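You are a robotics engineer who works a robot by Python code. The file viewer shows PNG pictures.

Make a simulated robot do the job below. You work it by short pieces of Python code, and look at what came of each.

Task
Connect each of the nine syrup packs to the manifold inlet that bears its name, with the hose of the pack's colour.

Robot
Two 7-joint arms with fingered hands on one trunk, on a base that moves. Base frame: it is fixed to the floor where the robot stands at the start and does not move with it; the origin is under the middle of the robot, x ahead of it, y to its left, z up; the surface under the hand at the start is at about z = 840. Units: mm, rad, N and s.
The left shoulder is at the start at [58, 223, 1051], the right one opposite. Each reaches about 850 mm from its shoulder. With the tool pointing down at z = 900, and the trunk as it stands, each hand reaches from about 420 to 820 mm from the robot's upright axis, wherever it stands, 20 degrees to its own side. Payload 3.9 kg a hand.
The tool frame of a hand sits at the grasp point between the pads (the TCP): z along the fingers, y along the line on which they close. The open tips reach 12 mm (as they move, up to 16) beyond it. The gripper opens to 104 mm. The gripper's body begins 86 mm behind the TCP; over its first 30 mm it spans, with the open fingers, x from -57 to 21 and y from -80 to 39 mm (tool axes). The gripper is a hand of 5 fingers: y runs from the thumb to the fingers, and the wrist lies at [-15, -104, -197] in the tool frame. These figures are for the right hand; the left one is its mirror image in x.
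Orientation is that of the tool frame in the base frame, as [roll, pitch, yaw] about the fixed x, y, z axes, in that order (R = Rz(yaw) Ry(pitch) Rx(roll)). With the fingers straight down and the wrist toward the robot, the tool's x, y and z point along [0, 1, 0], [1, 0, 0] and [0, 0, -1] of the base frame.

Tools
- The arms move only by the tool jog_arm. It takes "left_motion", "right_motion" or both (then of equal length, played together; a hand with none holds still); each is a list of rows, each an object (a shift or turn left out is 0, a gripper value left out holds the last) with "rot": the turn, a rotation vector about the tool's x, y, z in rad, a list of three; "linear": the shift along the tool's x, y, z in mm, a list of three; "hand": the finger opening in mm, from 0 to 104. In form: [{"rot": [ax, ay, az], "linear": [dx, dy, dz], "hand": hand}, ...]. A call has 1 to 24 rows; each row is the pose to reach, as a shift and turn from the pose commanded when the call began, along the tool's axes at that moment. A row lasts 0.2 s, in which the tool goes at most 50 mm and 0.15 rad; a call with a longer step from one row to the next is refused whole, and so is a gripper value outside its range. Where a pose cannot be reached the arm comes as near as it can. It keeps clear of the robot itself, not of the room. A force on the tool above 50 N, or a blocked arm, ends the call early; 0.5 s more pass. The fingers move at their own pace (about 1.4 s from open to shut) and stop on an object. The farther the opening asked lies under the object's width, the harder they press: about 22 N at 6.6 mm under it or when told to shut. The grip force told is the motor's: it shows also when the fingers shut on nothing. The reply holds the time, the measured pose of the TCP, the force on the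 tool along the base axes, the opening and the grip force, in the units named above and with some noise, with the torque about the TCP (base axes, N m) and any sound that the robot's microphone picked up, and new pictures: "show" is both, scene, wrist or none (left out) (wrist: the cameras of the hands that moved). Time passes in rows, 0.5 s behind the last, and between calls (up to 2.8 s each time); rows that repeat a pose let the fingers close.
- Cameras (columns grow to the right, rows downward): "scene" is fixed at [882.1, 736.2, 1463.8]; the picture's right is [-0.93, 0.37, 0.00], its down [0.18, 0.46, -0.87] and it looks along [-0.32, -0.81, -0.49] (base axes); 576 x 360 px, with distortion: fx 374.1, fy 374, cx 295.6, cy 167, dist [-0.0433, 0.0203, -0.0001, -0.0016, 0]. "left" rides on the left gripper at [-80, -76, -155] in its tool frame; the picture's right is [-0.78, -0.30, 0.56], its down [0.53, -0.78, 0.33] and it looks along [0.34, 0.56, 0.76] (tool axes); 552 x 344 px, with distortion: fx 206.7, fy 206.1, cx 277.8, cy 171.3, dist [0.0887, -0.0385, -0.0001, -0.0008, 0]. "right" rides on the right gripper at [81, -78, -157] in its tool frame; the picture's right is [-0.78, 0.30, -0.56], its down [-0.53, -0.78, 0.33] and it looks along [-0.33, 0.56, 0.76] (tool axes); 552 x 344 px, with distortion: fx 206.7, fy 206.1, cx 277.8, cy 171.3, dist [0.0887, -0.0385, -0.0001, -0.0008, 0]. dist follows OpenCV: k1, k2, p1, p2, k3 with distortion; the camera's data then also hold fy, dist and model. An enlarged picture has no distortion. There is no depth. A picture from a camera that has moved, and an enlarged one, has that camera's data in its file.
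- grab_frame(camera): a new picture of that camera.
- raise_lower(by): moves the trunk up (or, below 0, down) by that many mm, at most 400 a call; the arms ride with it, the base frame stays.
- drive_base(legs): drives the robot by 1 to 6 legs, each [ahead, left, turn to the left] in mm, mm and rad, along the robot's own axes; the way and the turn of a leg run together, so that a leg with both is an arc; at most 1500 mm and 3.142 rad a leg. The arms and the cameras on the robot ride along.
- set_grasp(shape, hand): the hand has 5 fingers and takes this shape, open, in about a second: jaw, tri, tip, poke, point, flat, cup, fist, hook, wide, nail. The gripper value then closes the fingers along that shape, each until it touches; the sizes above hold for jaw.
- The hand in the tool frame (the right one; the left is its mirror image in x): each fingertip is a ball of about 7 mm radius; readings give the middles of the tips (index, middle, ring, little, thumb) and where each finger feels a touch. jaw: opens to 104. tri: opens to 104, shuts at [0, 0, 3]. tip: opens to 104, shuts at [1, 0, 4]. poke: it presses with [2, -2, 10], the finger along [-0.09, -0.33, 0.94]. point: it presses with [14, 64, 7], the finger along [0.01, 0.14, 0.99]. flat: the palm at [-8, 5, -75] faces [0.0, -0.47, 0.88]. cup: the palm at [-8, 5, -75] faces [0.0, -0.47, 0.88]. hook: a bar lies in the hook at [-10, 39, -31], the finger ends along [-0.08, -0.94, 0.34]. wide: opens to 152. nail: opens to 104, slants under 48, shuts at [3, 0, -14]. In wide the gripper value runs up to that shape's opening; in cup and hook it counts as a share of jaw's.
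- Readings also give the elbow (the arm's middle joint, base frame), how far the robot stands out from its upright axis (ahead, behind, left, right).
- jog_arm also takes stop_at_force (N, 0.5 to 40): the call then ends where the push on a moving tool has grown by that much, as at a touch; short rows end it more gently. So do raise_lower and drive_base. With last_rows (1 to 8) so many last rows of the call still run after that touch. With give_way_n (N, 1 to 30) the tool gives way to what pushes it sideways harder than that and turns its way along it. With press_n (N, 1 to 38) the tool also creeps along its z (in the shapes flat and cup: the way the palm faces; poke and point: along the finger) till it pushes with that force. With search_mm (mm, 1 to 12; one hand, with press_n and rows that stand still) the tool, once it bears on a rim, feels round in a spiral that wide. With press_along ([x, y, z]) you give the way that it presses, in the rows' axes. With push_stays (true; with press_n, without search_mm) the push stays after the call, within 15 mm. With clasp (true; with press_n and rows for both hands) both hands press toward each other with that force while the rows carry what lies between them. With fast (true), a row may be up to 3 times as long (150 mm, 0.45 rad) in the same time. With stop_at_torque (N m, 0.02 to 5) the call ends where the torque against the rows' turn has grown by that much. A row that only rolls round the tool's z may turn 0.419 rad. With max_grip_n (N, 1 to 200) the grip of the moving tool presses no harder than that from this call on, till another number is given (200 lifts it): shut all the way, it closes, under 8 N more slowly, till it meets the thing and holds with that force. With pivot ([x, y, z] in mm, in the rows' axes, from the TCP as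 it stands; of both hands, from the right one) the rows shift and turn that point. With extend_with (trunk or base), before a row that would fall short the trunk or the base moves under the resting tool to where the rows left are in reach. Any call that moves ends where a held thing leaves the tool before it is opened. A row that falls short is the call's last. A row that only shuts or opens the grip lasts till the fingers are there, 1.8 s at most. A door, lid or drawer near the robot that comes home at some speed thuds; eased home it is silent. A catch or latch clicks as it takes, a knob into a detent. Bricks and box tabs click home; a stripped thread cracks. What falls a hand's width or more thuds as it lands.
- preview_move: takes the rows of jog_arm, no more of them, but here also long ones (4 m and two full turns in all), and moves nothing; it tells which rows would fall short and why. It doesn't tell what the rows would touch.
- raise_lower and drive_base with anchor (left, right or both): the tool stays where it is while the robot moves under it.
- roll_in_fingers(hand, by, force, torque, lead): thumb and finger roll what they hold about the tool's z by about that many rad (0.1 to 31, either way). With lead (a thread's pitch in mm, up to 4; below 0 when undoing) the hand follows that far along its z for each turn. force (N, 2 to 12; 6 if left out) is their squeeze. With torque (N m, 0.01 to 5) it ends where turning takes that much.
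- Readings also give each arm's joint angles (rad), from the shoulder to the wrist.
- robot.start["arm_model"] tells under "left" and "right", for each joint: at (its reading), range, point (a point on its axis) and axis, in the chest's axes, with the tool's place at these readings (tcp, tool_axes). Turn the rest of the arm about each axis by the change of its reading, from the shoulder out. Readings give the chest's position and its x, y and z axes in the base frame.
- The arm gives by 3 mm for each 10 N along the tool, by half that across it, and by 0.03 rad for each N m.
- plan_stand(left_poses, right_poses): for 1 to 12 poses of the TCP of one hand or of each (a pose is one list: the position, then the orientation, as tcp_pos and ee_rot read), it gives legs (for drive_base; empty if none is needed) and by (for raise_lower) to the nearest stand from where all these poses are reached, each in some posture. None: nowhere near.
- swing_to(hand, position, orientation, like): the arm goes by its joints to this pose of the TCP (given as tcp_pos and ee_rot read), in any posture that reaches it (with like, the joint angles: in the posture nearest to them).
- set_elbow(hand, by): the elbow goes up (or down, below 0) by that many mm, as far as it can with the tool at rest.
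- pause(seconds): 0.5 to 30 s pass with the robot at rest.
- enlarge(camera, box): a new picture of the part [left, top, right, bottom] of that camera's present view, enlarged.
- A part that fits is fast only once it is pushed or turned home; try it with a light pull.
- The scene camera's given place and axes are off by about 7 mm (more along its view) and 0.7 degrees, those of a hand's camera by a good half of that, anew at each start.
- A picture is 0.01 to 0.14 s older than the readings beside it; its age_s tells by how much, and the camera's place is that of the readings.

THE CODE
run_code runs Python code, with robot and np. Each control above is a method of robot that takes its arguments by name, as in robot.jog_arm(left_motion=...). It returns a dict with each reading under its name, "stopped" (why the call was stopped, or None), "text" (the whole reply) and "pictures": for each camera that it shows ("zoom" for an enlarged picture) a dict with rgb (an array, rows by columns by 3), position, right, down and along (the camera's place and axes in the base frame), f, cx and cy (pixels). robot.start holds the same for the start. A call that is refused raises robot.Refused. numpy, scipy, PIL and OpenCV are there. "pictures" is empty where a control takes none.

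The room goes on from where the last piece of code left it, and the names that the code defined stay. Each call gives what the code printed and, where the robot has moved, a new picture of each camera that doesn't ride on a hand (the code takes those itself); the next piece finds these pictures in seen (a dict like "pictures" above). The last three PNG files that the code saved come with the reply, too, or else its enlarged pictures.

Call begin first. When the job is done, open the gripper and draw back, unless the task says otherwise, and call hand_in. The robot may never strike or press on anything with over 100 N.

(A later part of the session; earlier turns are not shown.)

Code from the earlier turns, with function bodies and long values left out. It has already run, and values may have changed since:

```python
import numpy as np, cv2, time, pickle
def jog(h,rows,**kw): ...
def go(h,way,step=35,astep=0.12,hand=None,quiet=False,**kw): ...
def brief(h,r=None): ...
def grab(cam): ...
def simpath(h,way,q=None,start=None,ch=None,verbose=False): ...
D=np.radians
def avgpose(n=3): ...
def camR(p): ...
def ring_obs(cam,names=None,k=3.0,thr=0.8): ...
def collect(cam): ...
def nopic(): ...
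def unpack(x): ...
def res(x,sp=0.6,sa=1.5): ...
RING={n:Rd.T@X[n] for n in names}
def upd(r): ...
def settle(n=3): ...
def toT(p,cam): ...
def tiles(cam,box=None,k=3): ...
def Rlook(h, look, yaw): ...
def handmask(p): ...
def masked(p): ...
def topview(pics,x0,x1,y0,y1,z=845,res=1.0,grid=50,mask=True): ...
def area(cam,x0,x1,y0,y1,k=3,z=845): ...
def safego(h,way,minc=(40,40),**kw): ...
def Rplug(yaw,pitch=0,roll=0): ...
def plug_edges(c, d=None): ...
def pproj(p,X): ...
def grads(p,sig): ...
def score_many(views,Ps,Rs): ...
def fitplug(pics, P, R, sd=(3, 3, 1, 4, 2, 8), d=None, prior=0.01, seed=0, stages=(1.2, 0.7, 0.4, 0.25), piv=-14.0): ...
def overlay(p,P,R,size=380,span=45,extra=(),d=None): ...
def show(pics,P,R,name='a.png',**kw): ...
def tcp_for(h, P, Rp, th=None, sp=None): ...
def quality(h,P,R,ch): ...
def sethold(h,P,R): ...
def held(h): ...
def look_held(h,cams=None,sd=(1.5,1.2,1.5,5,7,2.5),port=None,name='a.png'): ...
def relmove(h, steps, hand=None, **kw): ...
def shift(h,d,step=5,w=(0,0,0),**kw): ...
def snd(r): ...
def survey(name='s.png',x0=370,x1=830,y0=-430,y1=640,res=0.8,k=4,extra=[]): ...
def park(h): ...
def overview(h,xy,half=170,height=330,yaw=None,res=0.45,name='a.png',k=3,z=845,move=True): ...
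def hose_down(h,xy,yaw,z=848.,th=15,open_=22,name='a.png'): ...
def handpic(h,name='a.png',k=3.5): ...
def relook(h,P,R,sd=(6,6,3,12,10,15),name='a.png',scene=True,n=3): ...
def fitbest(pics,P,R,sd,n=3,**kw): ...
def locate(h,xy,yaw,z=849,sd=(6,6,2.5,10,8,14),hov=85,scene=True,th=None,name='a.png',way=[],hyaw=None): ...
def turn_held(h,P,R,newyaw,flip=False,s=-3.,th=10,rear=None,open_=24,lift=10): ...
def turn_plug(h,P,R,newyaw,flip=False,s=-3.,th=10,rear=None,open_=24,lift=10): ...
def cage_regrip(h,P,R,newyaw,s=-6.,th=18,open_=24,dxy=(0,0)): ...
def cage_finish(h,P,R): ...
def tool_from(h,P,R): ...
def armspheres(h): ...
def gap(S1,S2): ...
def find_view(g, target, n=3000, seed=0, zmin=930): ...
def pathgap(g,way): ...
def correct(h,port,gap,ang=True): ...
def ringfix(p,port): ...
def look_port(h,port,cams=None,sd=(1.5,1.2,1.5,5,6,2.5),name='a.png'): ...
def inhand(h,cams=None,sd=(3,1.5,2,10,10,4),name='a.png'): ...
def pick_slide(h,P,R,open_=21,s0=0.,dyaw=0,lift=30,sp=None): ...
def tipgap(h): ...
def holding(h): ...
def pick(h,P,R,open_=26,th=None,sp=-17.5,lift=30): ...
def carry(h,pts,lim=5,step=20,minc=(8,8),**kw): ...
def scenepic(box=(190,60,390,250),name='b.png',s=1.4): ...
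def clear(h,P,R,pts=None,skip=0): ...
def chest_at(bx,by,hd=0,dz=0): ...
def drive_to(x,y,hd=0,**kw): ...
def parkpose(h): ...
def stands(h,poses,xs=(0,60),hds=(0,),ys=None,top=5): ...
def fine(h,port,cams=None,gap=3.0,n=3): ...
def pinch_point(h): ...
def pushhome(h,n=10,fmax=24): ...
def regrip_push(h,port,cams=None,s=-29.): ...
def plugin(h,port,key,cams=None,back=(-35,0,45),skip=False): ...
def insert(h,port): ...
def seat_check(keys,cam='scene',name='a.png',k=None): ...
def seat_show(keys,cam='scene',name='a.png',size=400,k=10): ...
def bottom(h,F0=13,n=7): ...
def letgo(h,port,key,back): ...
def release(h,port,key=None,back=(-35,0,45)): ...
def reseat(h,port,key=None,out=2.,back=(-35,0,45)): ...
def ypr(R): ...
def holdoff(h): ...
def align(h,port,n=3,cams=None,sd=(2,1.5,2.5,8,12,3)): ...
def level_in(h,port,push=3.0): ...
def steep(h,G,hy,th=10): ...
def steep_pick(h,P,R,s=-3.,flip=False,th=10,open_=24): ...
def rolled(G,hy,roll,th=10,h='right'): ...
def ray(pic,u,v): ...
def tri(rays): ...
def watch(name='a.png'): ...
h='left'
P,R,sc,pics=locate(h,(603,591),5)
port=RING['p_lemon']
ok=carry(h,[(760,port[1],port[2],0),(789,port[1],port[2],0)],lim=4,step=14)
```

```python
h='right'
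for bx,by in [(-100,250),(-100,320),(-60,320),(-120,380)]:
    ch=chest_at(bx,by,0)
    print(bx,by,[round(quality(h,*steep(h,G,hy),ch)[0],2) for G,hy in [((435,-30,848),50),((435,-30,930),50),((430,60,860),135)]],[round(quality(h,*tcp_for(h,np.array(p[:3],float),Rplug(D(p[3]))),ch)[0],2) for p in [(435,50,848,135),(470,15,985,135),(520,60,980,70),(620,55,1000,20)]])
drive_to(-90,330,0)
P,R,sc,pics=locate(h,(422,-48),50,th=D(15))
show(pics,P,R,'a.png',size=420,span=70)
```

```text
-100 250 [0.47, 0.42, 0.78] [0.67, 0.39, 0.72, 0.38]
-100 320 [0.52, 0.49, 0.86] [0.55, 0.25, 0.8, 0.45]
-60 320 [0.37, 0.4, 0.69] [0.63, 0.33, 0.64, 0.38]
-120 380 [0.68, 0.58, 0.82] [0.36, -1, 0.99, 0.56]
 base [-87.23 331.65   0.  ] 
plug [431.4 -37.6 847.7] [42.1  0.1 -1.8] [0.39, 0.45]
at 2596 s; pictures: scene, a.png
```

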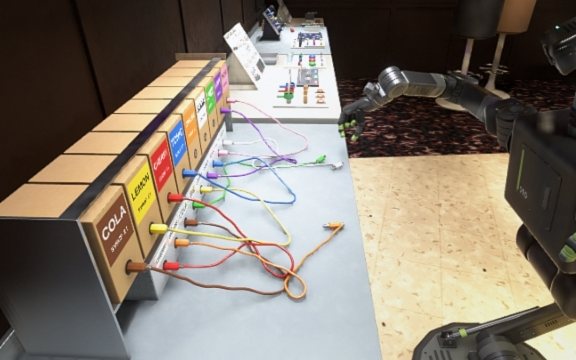

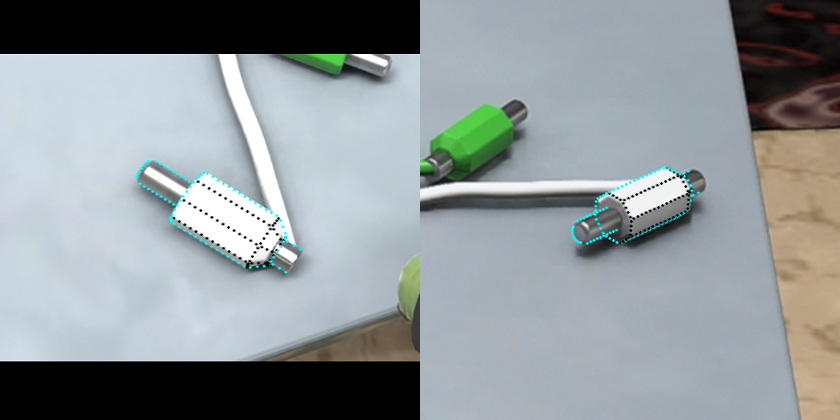

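```python
ok,G,hy=steep_pick(h,P,R,s=9,open_=15); print(ok,G,hy)
if ok:
    way=[steep(h,G+[0,2,9],hy),steep(h,(425,0,860),80),steep(h,(415,60,860),115),steep(h,(412,140,858),135)]
    print(simpath(h,way))
    r=go(h,way,step=14,astep=0.09,stop_at_force=4); brief(h,r); settle(1); handpic(h)
```

```text
grip 3.8 15.8 [-0.5 -0.6  0.9] [[0.6, 3.3, 4.5], None, None, None, [0.1, -3.9, 4.6]]
True [438.088 -31.553 848.3  ] 42.10165795789549
(array([ 1.318,  1.012, -1.072,  1.823,  1.586, -1.124, -0.007]), 0.0, 0.48, array([  8, 305]))
right t 2610.0 pos [412.1 140.6 859.4] F [ 0.  -0.1 -0.6] w 2.7 g 22.2 q [1.41, 1.03, -1.19, 1.84, 1.62, -1.07, 0.01] stop: None
at 2611 s; pictures: scene, a.png
```

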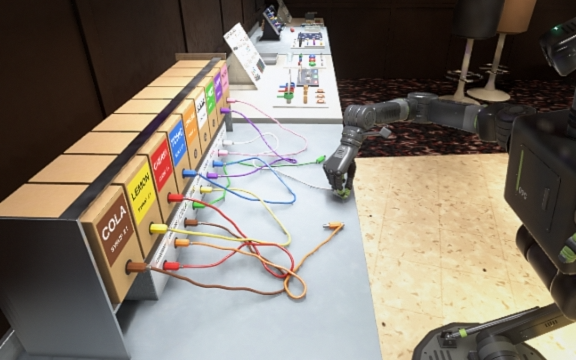

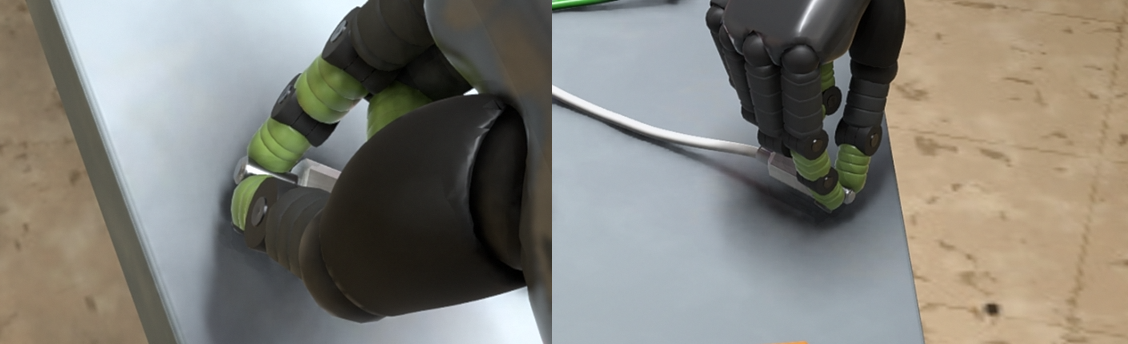

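```python
r=go(h,[steep(h,(432,152,856),118)],step=10,astep=0.09,stop_at_force=4)
r=shift(h,[0,0,-8],2.5,stop_at_force=3); jog(h,[{'hand':20}]); upd(robot.pause(seconds=0.5)); shift(h,[0,0,70],15)
drive_to(-60,330,0)
a=Rplug(D(118))[:,0]; c=np.array([432,152,0])-23*a
P,R,sc,pics=locate(h,c[:2],118)
```

```text
base [-60.9  329.73  -0.  ] 
plug [433.2 132.9 848.9] [129.    3.5   1.5] [0.43, 0.46]
at 2623 s; pictures: scene, a.png
```

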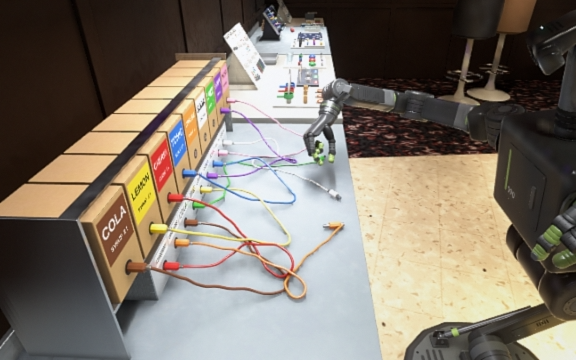

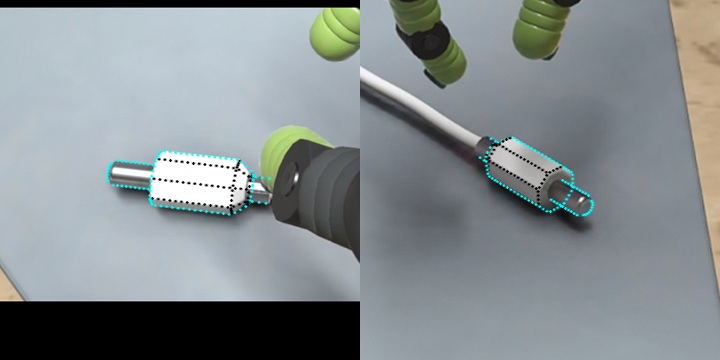

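```python
out=relook(h,P,R); P,R=out[0],out[1]
```

```text
plug [433.1 133.  849. ] [128.9   3.5   1.2] [0.43, 0.49]
at 2624 s; pictures: scene, a.png
```

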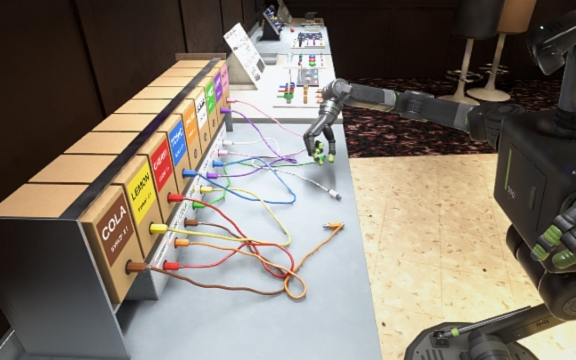

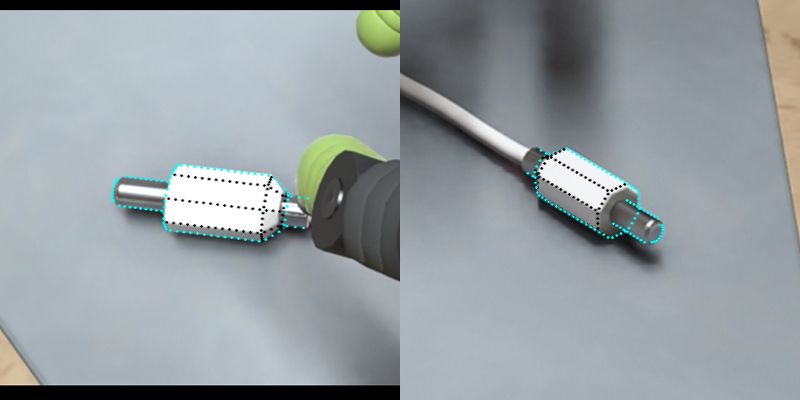

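```python
port=RING['p_soda']
ok=pick(h,P,R); print(ok)
if ok:
    inhand(h)
    ok=carry(h,[(450,120,940,125),(510,95,985,80),(600,65,1000,30),(660,55,1000,5)],lim=4,step=15); print(ok)
    settle(1); scenepic((190,80,380,260),'b.png',1.2)
```

```text
down [1.7 0.3 1.4] [ 0.4 -1.9  4.5] None
 grip 25.2 10.9 22.1 [[0.7, 8.6, 4.2], None, None, None, [1.4, -8.3, 3.6]]
 lifted [-0.2  0.5  0.3] 25.1
True
 inhand: pinch at -15.9 off axis 1.1 tilt 32.1 skew -1.5 roll 2.0 w 12.6 [0.35, 0.33]
right t 2645.3 pos [ 641.1   54.7 1003.1] F [-0.1 -0.3  0.4] w 13.0 g 10.0 q [1.76, 0.5, -1.3, 1.25, 0.65, -1.81, 2.21] stop: None
True
at 2646 s; pictures: scene, a.png, b.png
```

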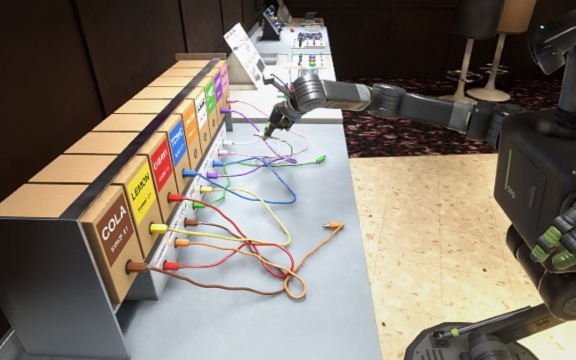

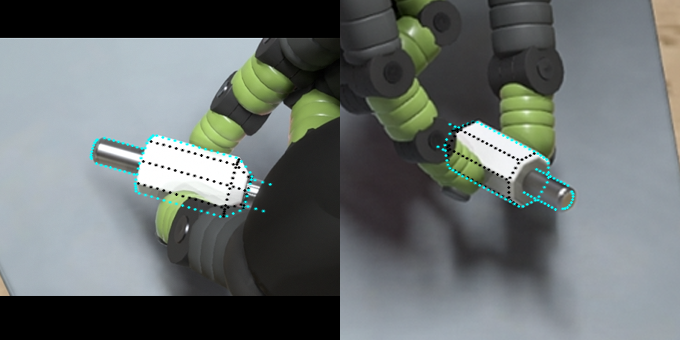

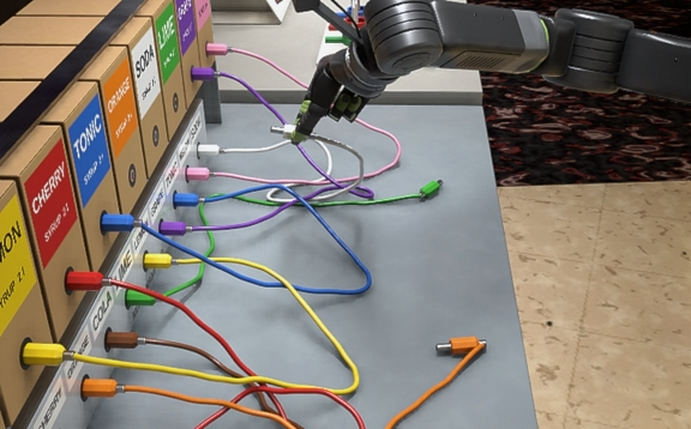

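```python
drive_to(10,382,0,anchor='right')
ok=carry(h,[(700,port[1],port[2]+3,0)],lim=4,step=14)
drive_to(74,382,0,anchor='right'); settle(1); brief(h)
inhand(h); print(ypr(held(h)[1]).round(1))
```

```text
base [ 12.37 383.11   0.  ] 
right t 2650.5 pos [ 681.8   51.7 1000.6] F [ 0.5  0.  -0.1] w 13.1 g 10.1 q [1.74, 0.64, -1.28, 1.37, 0.66, -1.88, 2.24] stop: None
 base [ 71.93 383.41  -0.  ] 
right t 2653.3 pos [ 680.6   51.2 1000.9] F [ 1.1  0.7 -0.7] w 13.1 g 9.7 q [1.72, 0.76, -1.25, 1.67, 0.72, -2.02, 2.34] stop: None
 inhand: pinch at -15.8 off axis 2.2 tilt 20.0 skew -1.3 roll 2.0 w 13.1 [0.41, 0.31]
[-0.1 11.8  1.6]
at 2654 s; pictures: scene, a.png
```

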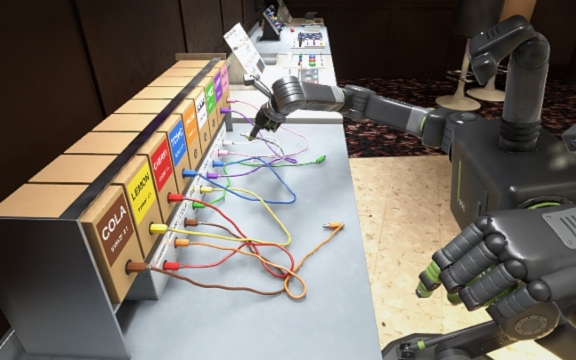

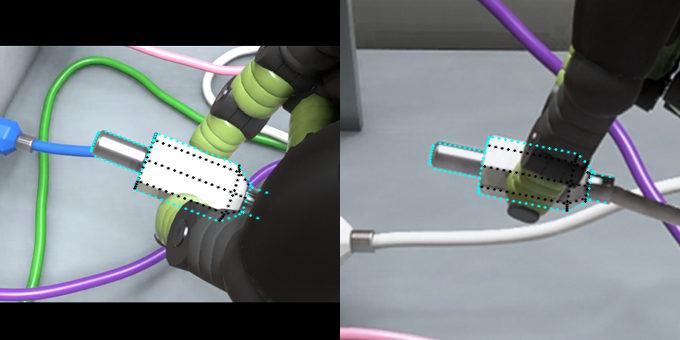

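```python
ok=carry(h,[(750,port[1],port[2]-2,0,12),(785,port[1],port[2]-3,0,10)],lim=4,step=12); print(ok)
settle(1); P,R,sc=look_port(h,port,sd=(2,1.5,2.5,8,12,3))
```

```text
right t 2658.2 pos [765.5  53.5 992.4] F [ 0.2 -0.1 -1. ] w 13.1 g 10.1 q [1.76, 0.56, -1.29, 1.21, 0.65, -1.82, 2.18] stop: None
True
 tip-port [-18.3   1.3   0.4] ypr [-0.6 10.6  3.5] [0.42, 0.34] [(0.8, 0.94), (0.1, 0.94)] tilt 30.0
at 2659 s; pictures: scene, a.png
```

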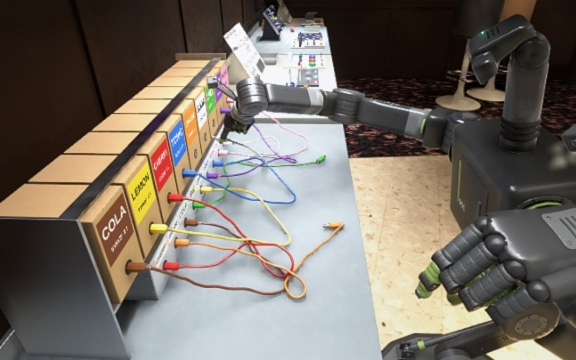

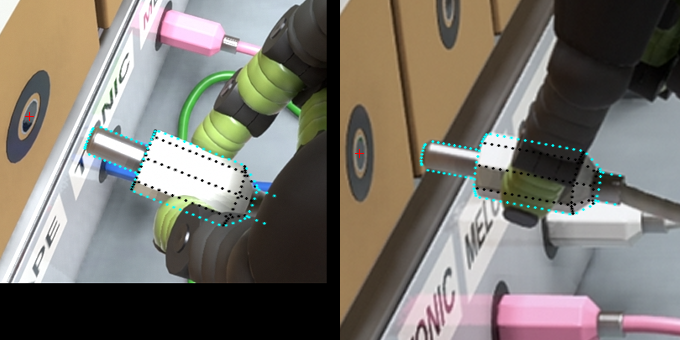

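```python
print(simpath(h,[tool_from(h,port+[2,0,0],Rplug(0,D(2)))]))
print(plugin(h,port,'p_soda'))
```

```text
(array([ 1.867,  0.334, -1.416,  0.688,  0.769, -1.686,  1.931]), 0.0, 0.26, array([141,  -6]))
 tip-port [-18.3   1.1   0.2] ypr [-0.8 10.7  3.8] [0.42, 0.34] [(0.8, 0.94), (0.1, 0.94)] tilt 30.0
 tip-port [-6.3  0.2  1. ] ypr [-0.2  3.8  3.9] [0.37, 0.35] [(2.1, 0.8), (0.1, 0.94)] tilt 22.2
 tip-port [-3.2 -0.2 -1. ] ypr [-0.5  3.4  4. ] [0.39, 0.33] [(1.2, 0.74), (0.1, 0.92)] tilt 22.2
 tip-port [-2.9 -0.3 -0.4] ypr [-0.9  3.3  4.4] [0.38, 0.32] [(1.4, 0.74), (0.1, 0.91)] tilt 22.2
 entered 4.7 [-2.9 -0.3 -0.9] []
 pushed 16.9 [-8.7  0.3 -0.8] ['heard: snap']
 pull test [ 4.6 -0.   0.5] [-3.   2.  -0.3]
 seated with [-11.1  -0.2  -0.4] [ 0.8  0.4 -0.7]
True
at 2689 s; pictures: scene, a.png, b.png
```

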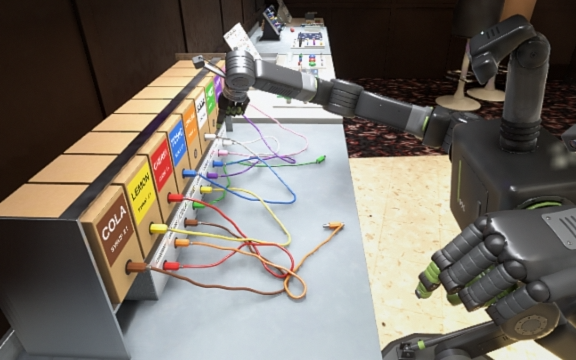

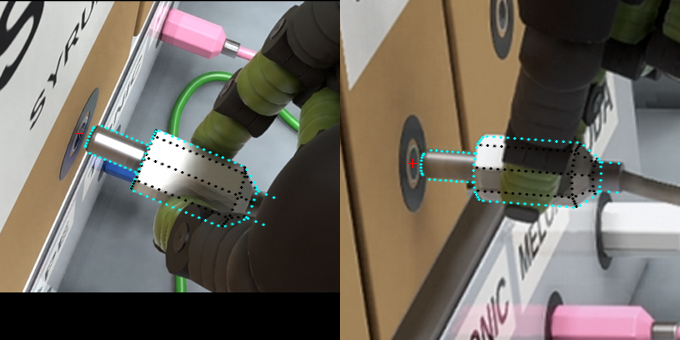

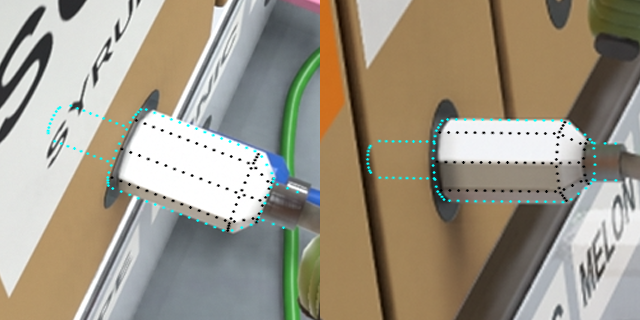

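```python
r=shift(h,[-70,0,20],15,w=(0,-0.2,0),stop_at_force=4); park(h); survey(res=0.9); scenepic((190,80,380,260),'b.png',1.2)
```

```text
at 2695 s; pictures: scene, s.png, b.png
```

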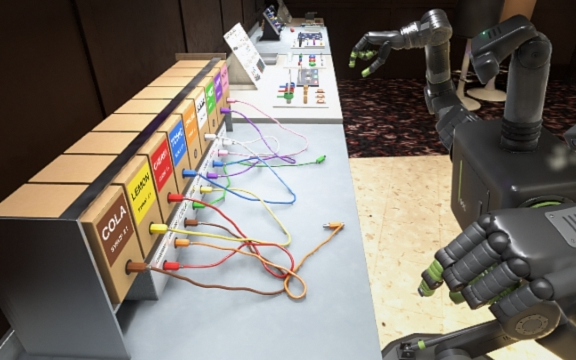

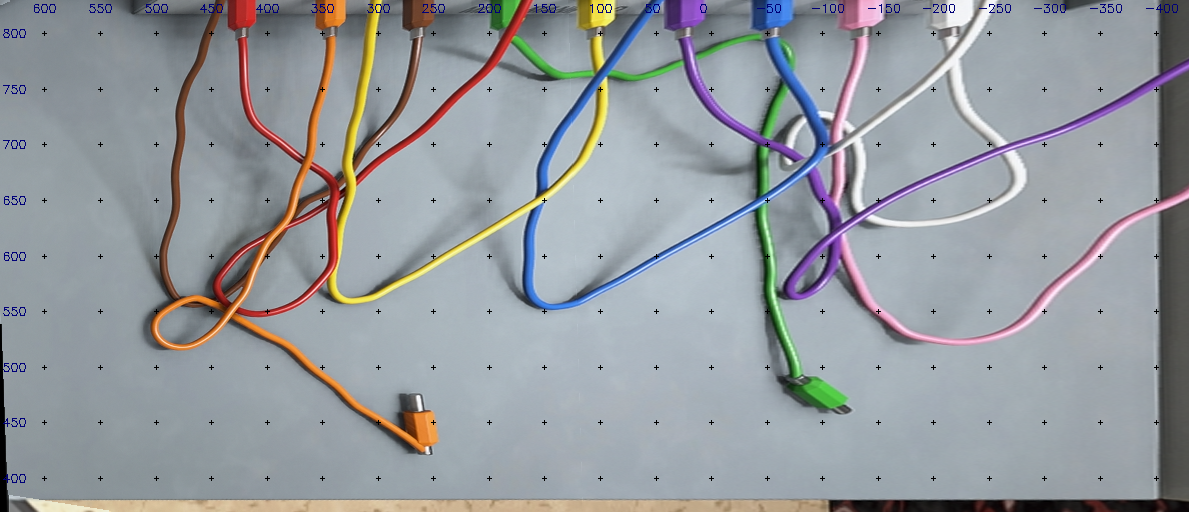

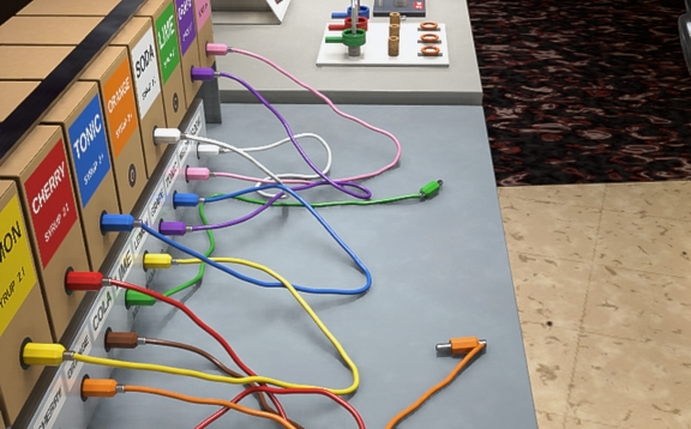

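```python
h='right'
for bx,by in [(-100,300),(-120,380),(-140,380),(-140,440)]:
    ch=chest_at(bx,by,0)
    print(bx,by,[round(quality(h,*steep(h,G,hy),ch)[0],2) for G,hy in [((476,-92,848),63),((450,-135,980),63),((440,-20,860),10),((430,60,850),-25),((430,60,920),-25)]])
drive_to(-130,380,0)
P,R,sc,pics=locate(h,(476,-90),-117,th=D(10),hyaw=63)
```

```text
-100 300 [0.76, 0.62, 0.22, -1, 0.06]
-120 380 [0.98, 0.7, 0.28, 0.14, 0.11]
-140 380 [0.98, 0.71, 0.3, 0.15, 0.11]
-140 440 [1.03, 0.74, 0.36, 0.14, 0.09]
 base [-131.5  377.9    0. ] 
plug [469.  -99.2 848.3] [-125.4   -0.6    1.1] [0.4, 0.48]
at 2701 s; pictures: scene, a.png
```

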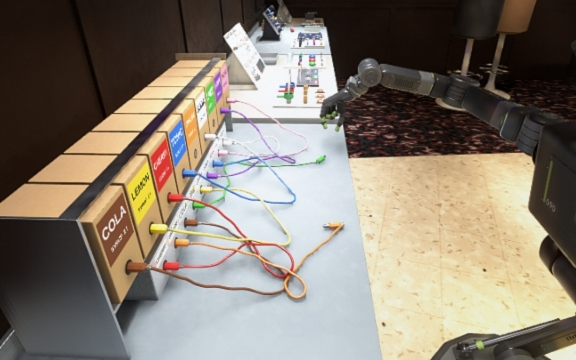

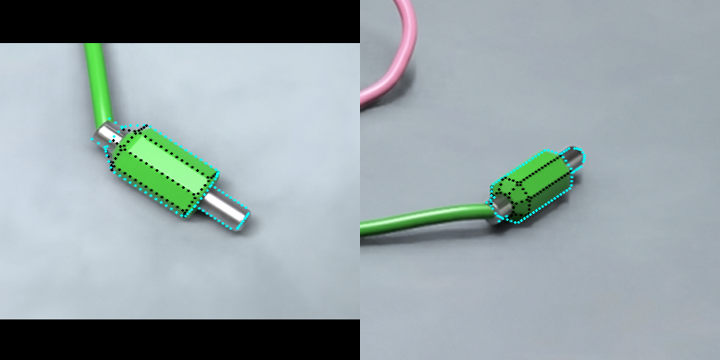

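```python
ok,G,hy=steep_pick(h,P,R,s=-14,flip=True,open_=25); print(ok,G,hy)
if ok:
    way=[steep(h,G+[0,0,12],hy),steep(h,(445,-50,862),15),steep(h,(428,20,860),-10),steep(h,(428,60,856),-20)]
    print(simpath(h,way))
    r=go(h,way,step=14,astep=0.09,stop_at_force=4); brief(h,r)
    r=shift(h,[0,0,-8],2.5,stop_at_force=3); jog(h,[{'hand':27}]); upd(robot.pause(seconds=0.5)); shift(h,[0,0,70],15)
    for bx,by in [(-60,250),(-30,250),(-30,180),(0,200)]:
        ch=chest_at(bx,by,0)
        print(bx,by,[round(quality(h,*tcp_for(h,np.array(p[:3],float),Rplug(D(p[3]))),ch)[0],2) for p in [(415,65,848,160),(462,48,985,160),(480,30,980,110),(540,-10,990,60),(640,-45,1000,15)]])
    scenepic((190,80,380,260),'b.png',1.2)
```

```text
grip 10.1 24.4 [-0.2 -0.3 -0.1] [[0.9, 8.0, 4.4], None, None, None, [-1.1, -10.4, 4.5]]
True [477.127 -87.737 848.411] 54.62134291863299
(array([ 1.962,  0.627, -1.96 ,  1.47 ,  1.378, -1.871,  2.742]), 0.0, 0.13, array([  7, 246]))
right t 2714.4 pos [428.3  60.3 858.7] F [-0.3 -0.7 -0.3] w 10.0 g 9.5 q [1.87, 0.65, -1.82, 1.48, 1.29, -1.95, 2.72] stop: None
-60 250 [0.44, 0.19, 0.86, 0.63, 0.39]
-30 250 [0.5, 0.25, 0.81, 0.52, 0.34]
-30 180 [0.59, 0.35, 0.71, 0.46, 0.27]
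0 200 [0.63, 0.38, 0.62, 0.36, 0.25]
at 2720 s; pictures: scene, b.png
```

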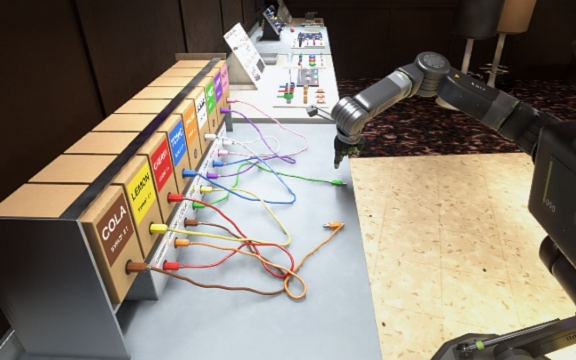

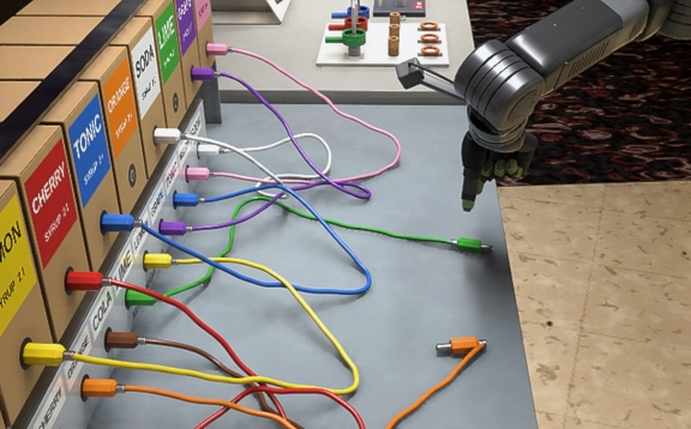

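```python
safego(h,[steep(h,(440,20,1000),30),steep(h,(440,20,1020),90)],minc=(20,20),step=45,astep=0.14)
drive_to(-30,220,0,anchor='right')
P,R,sc,pics=locate(h,(428,60),160)
```

```text
base [-28.43 220.64  -0.01] 
plug [414.6  64.6 848.3] [165.1   0.3   0.5] [0.48, 0.43]
at 2733 s; pictures: scene, a.png
```

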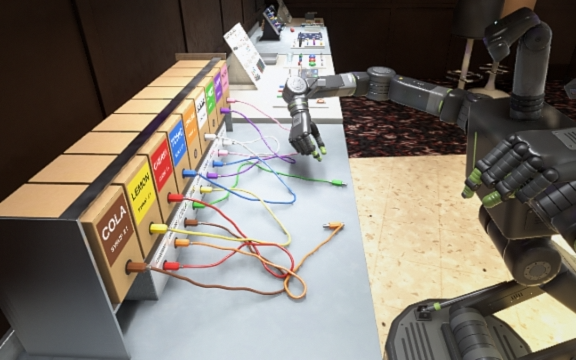

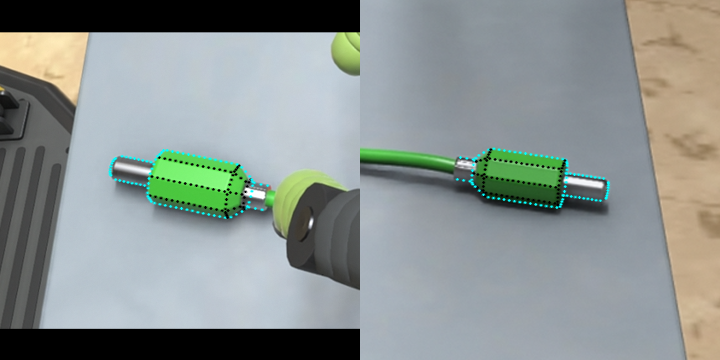

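```python
port=RING['p_lime']
ok=pick(h,P,R,th=D(38),sp=-19.5); print(ok)
if ok:
    inhand(h)
    ok=carry(h,[(440,60,930,150),(490,35,970,100),(560,-15,990,50),(650,-48,1000,10)],lim=4,step=15); print(ok)
    settle(1); inhand(h); print(ypr(held(h)[1]).round(1)); scenepic((190,80,380,260),'b.png',1.2)
```

```text
down [0.3 1.2 2.9] [-1.1 -0.2  0.1] stopped
 grip 24.9 14.5 22.1 [[1.0, 11.5, 3.4], None, None, None, [0.8, -6.1, 2.9]]
 lifted [ 1.1  0.5 -0.4] 25.0
True
 inhand: pinch at -17.3 off axis 3.5 tilt 37.9 skew -2.9 roll -0.0 w 14.5 [0.41, 0.38]
right t 2755.5 pos [ 631.   -48.5 1002.6] F [ 0.4  0.4 -0.5] w 14.2 g 22.2 q [2.18, 0.62, -1.93, 1.58, 1.05, -1.56, 2.59] stop: None
True
 inhand: pinch at -17.5 off axis 3.2 tilt 18.1 skew 0.3 roll 0.0 w 14.1 [0.48, 0.33]
[ 6.9 19.9  0.4]
at 2757 s; pictures: scene, a.png, b.png
```

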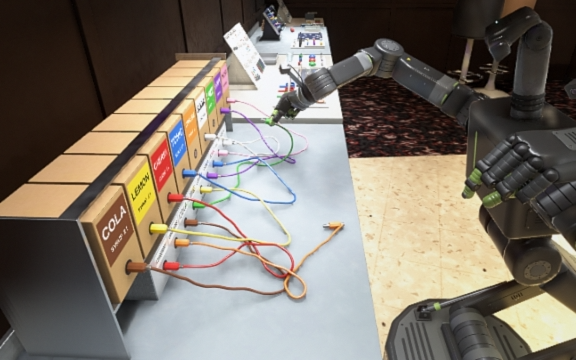

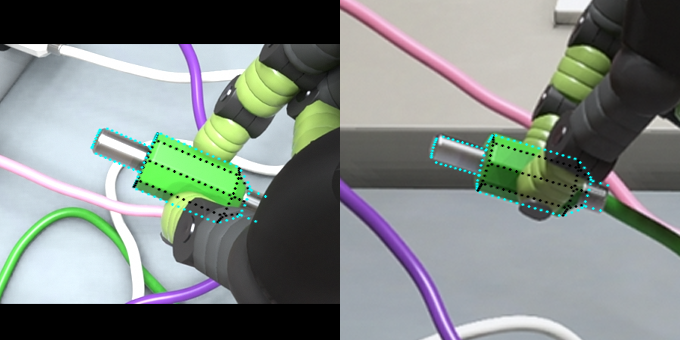

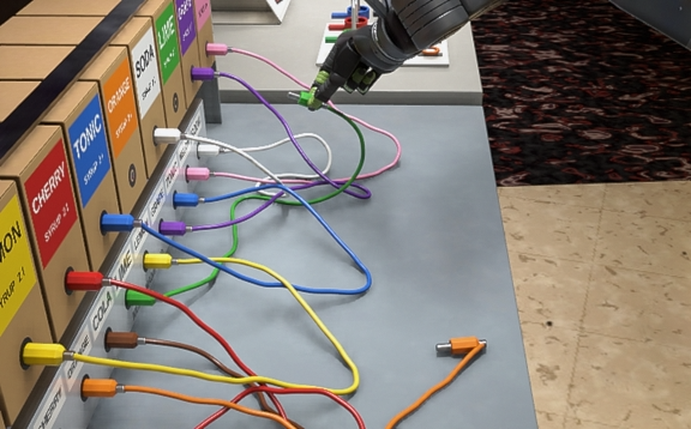

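```python
ok=carry(h,[(700,port[1],port[2]-2,2,20)],lim=4,step=14)
drive_to(73,278,0,anchor='right'); settle(1); brief(h)
inhand(h); y_,p_,_=ypr(held(h)[1]); print(y_,p_)
ok=carry(h,[(750,port[1],port[2]-4,0,p_),(783,port[1],port[2]-4,0,p_-6)],lim=4,step=12); print(ok)
settle(1); P,R,sc=look_port(h,port,sd=(2,1.5,2.5,8,12,3))
```

```text
right t 2759.6 pos [680.1 -52.2 989.3] F [ 0.3 -0.2  0. ] w 14.1 g 22.1 q [2.09, 0.49, -1.94, 1.31, 1.04, -1.52, 2.57] stop: None
 base [ 69.1  279.5    0.01] 
right t 2763.2 pos [679.5 -53.4 990.8] F [-0.8 -0.6  0.6] w 14.1 g 21.7 q [2.23, 0.84, -1.98, 1.8, 1.01, -1.64, 2.66] stop: None
 inhand: pinch at -17.7 off axis 3.5 tilt 18.4 skew -1.1 roll 3.0 w 14.1 [0.47, 0.4]
3.4085383660064137 19.14740022551205
right t 2768.2 pos [762.6 -50.3 990.7] F [-0.1  0.5  0.7] w 13.7 g 21.9 q [2.14, 0.58, -1.97, 1.29, 1.12, -1.56, 2.44] stop: None
True
 tip-port [-19.4   1.2   0.2] ypr [-0.4 13.2  2.2] [0.46, 0.38] [(0.9, 0.95), (0.1, 0.95)] tilt 31.7
at 2769 s; pictures: scene, a.png
```

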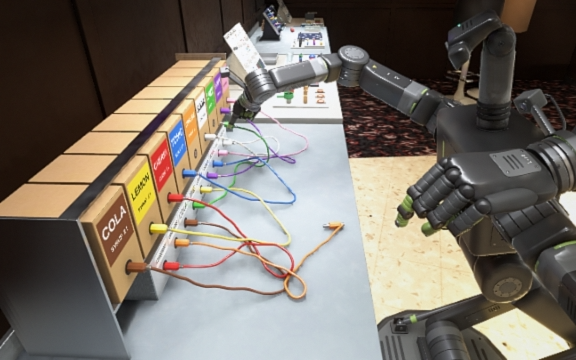

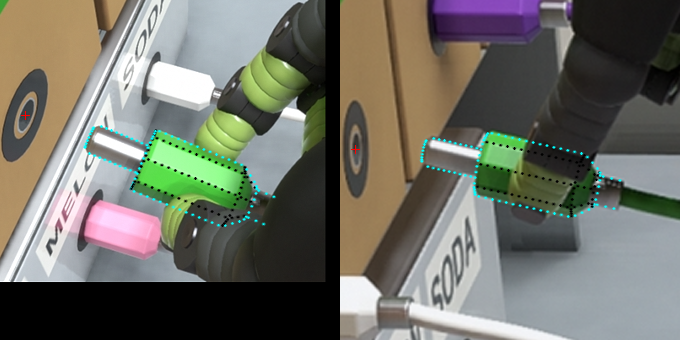

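```python
print(plugin(h,port,'p_lime'))
```

```text
tip-port [-19.4   1.2   0.1] ypr [-0.5 13.1  2.1] [0.45, 0.38] [(1.0, 0.96), (0.1, 0.95)] tilt 31.7
 tip-port [-6.3 -0.3 -0.2] ypr [0.1 4.4 1.9] [0.39, 0.33] [(1.0, 0.77), (0.2, 0.94)] tilt 22.2
 tip-port [-3.8 -0.4  0.5] ypr [-0.3  4.   1.6] [0.39, 0.32] [(0.9, 0.77), (0.2, 0.9)] tilt 22.2
 entered 5.2 [-2.9 -0.9  0.2] []
 pushed 16.9 [-9.1  0.5  0.2] ['heard: snap']
 pull test [ 3.5 -0.2  2.1] [-1.3  2.   0.2]
 seated with [-11.9   0.3   1.6] [1.1 1.5 0.4]
True
at 2797 s; pictures: scene, a.png, b.png
```

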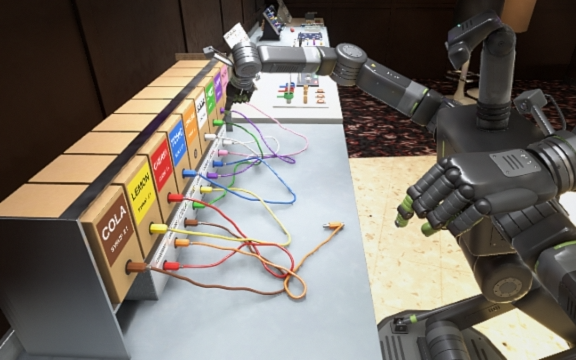

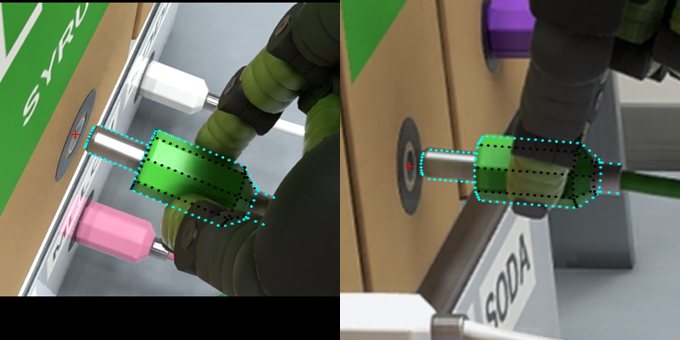

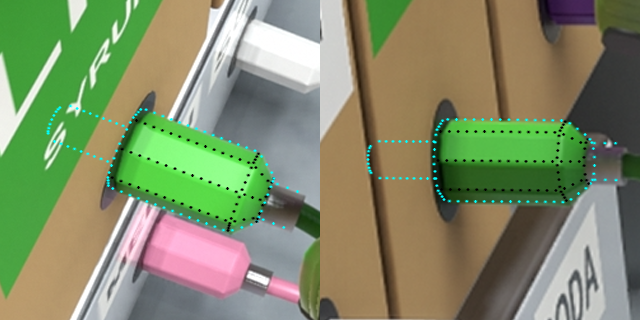

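```python
r=shift(h,[-70,0,20],15,w=(0,-0.2,0),stop_at_force=4); park(h)
for bx,by in [(-100,-60),(-130,-60),(-130,-130)]:
    ch=chest_at(bx,by,0)
    print('L',bx,by,[round(quality('left',*steep('left',G,hy),ch)[0],2) for G,hy in [((470,268,848),10),((420,260,980),10),((450,200,860),-60),((440,80,850),-105)]])
for bx,by in [(-30,330),(-60,400),(-30,450)]:
    ch=chest_at(bx,by,0)
    print('R',bx,by,[round(quality('right',*steep('right',G,hy),ch)[0],2) for G,hy in [((470,268,848),190),((520,275,980),190),((450,200,860),120),((440,80,850),75)]])
survey(res=0.9)
```

```text
L -100 -60 [0.17, 0.08, 0.52, 0.58]
L -130 -60 [0.19, 0.1, 0.61, 0.71]
L -130 -130 [0.21, 0.08, 0.68, 0.72]
R -30 330 [0.56, 0.32, 0.43, 0.23]
R -60 400 [0.45, 0.2, 0.58, 0.41]
R -30 450 [0.45, 0.21, 0.52, 0.39]
at 2804 s; pictures: scene, s.png
```

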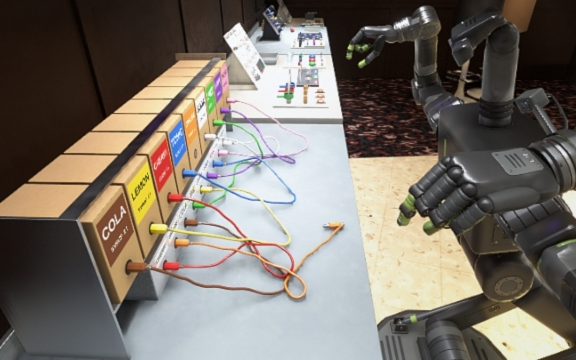

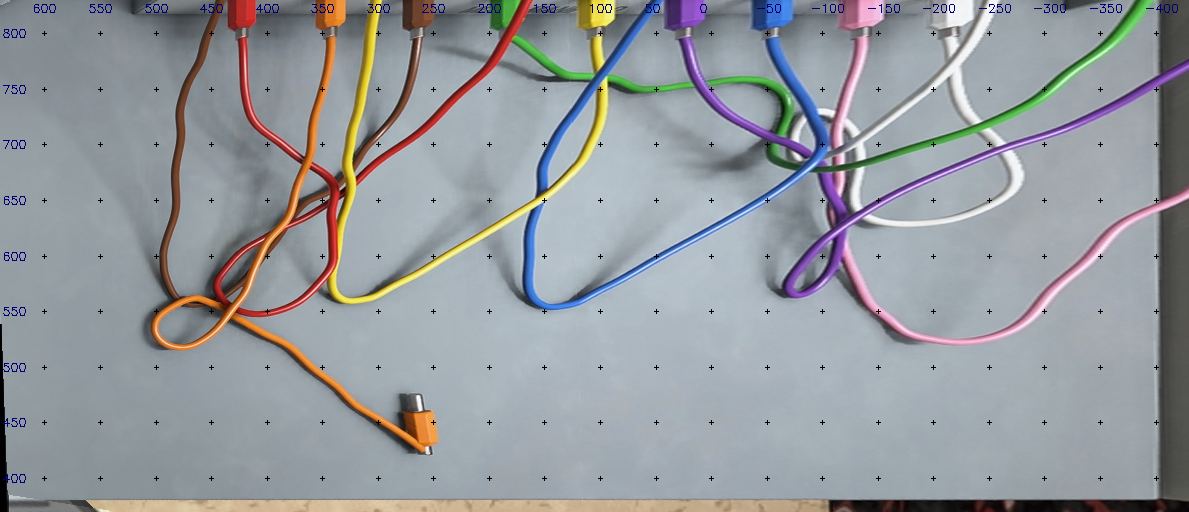

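```python
h='right'
drive_to(-45,380,0)
P,R,sc,pics=locate(h,(447,265),10,th=D(8),hyaw=180,way=[steep(h,(430,150,1080),120)])
show(pics,P,R,'a.png',size=420,span=70)
```

```text
base [-43.12 375.09   0.  ] 
plug [460.1 267.5 846.5] [10.3 -2.1  0.9] [0.47, 0.4]
at 2812 s; pictures: scene, a.png
```

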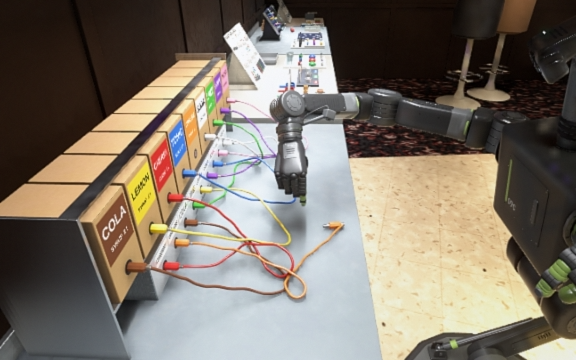

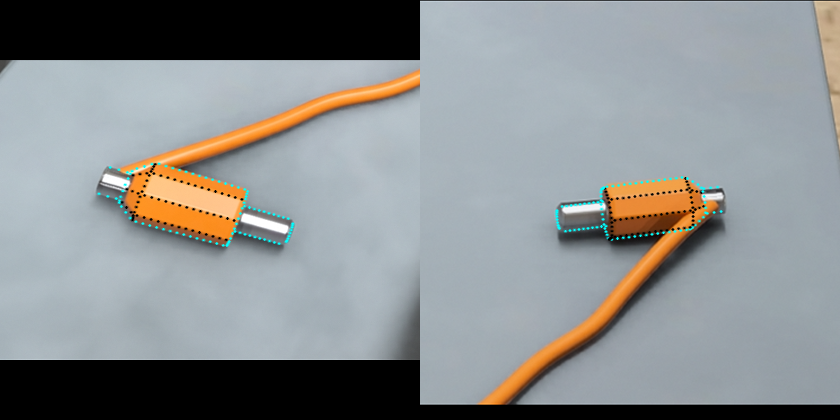

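```python
P[2]=847.7
ok,G,hy=steep_pick(h,P,Rplug(D(ypr(R)[0])),s=9,flip=True,open_=15); print(ok,G,hy)
if ok:
    way=[steep(h,G+[0,-2,9],hy),steep(h,(458,228,860),145),steep(h,(430,185,860),95),steep(h,(420,120,858),75)]
    print(simpath(h,way))
    r=go(h,way,step=12,astep=0.09,stop_at_force=3); brief(h,r); settle(1); handpic(h); scenepic((190,130,380,320),'b.png',1.2)
```

```text
grip 3.5 16.6 [ 0.3 -0.2  1.1] [[1.3, 2.4, 3.3], None, None, None, [-0.2, -5.3, 3.8]]
True [469.001 269.151 848.3  ] 190.3439136440091
(array([ 1.37 ,  1.235, -1.207,  2.269,  0.922, -1.332,  1.373]), 0.0, 0.24, array([  8, 222]))
right t 2827.0 pos [418.6 119.5 859.8] F [ 0.4  0.8 -1.2] w 4.4 g 9.5 q [1.75, 1.25, -1.62, 2.29, 0.95, -1.25, 1.47] stop: None
at 2827 s; pictures: scene, a.png, b.png
```

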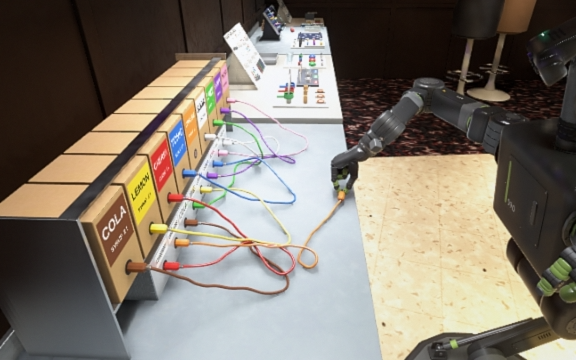

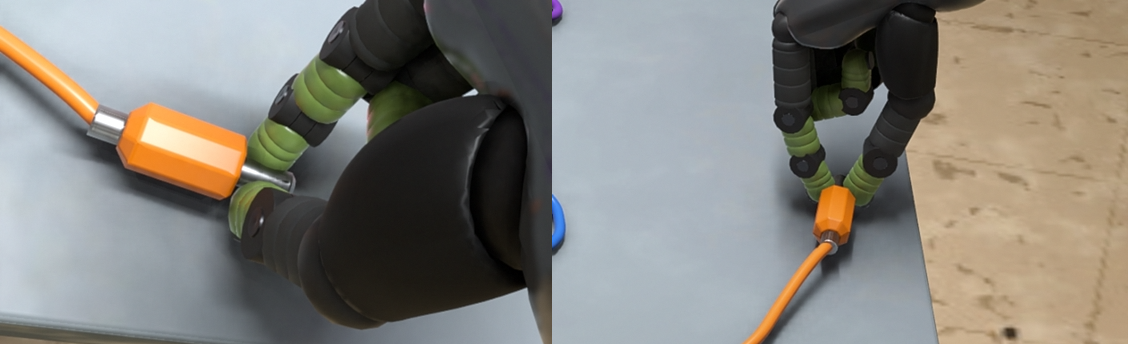

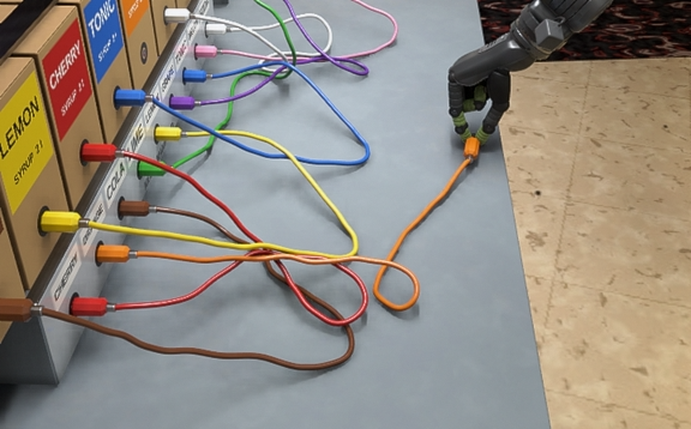

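```python
way=[steep(h,(425,50,890),70),steep(h,(430,-20,910),62)]
print(simpath(h,way))
r=go(h,way,step=10,astep=0.09,stop_at_force=2); brief(h,r); settle(1); scenepic((190,130,380,320),'b.png',1.2)
```

```text
(array([ 1.585,  1.489, -1.261,  2.09 ,  1.135, -1.29 ,  1.187]), 0.0, 0.26, array([ 24, 324]))
right t 2833.9 pos [431.3 -22.1 914.5] F [0.6 0.3 0.5] w 3.4 g 10.0 q [1.8, 1.48, -1.5, 2.09, 1.13, -1.27, 1.2] stop: None
at 2835 s; pictures: scene, b.png
```

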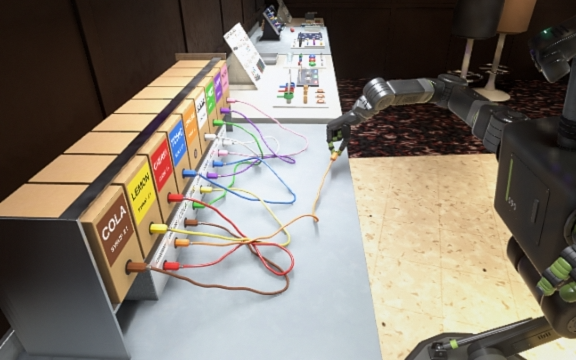

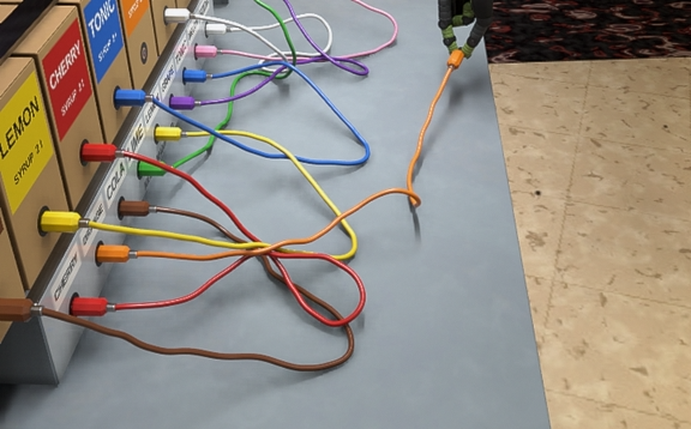

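```python
way=[steep(h,(430,-65,895),64),steep(h,(432,-55,858),66)]
r=go(h,way,step=10,astep=0.09,stop_at_force=2); brief(h,r)
r=shift(h,[0,0,-10],2.5,stop_at_force=3); brief(h,r); jog(h,[{'hand':20}]); upd(robot.pause(seconds=0.5)); shift(h,[0,0,70],15); park(h)
survey(res=0.9)
```

```text
right t 2838.4 pos [430.5 -54.5 861.5] F [-0.3  1.4  0. ] w 5.3 g 9.6 q [1.68, 1.56, -1.56, 2.01, 1.12, -1.03, 1.06] stop: None
right t 2839.6 pos [431.5 -54.  851.5] F [ 0.  -0.3  2. ] w 4.7 g 9.7 q [1.66, 1.55, -1.57, 2.0, 1.1, -1.01, 1.07] stop: None
at 2847 s; pictures: scene, s.png
```

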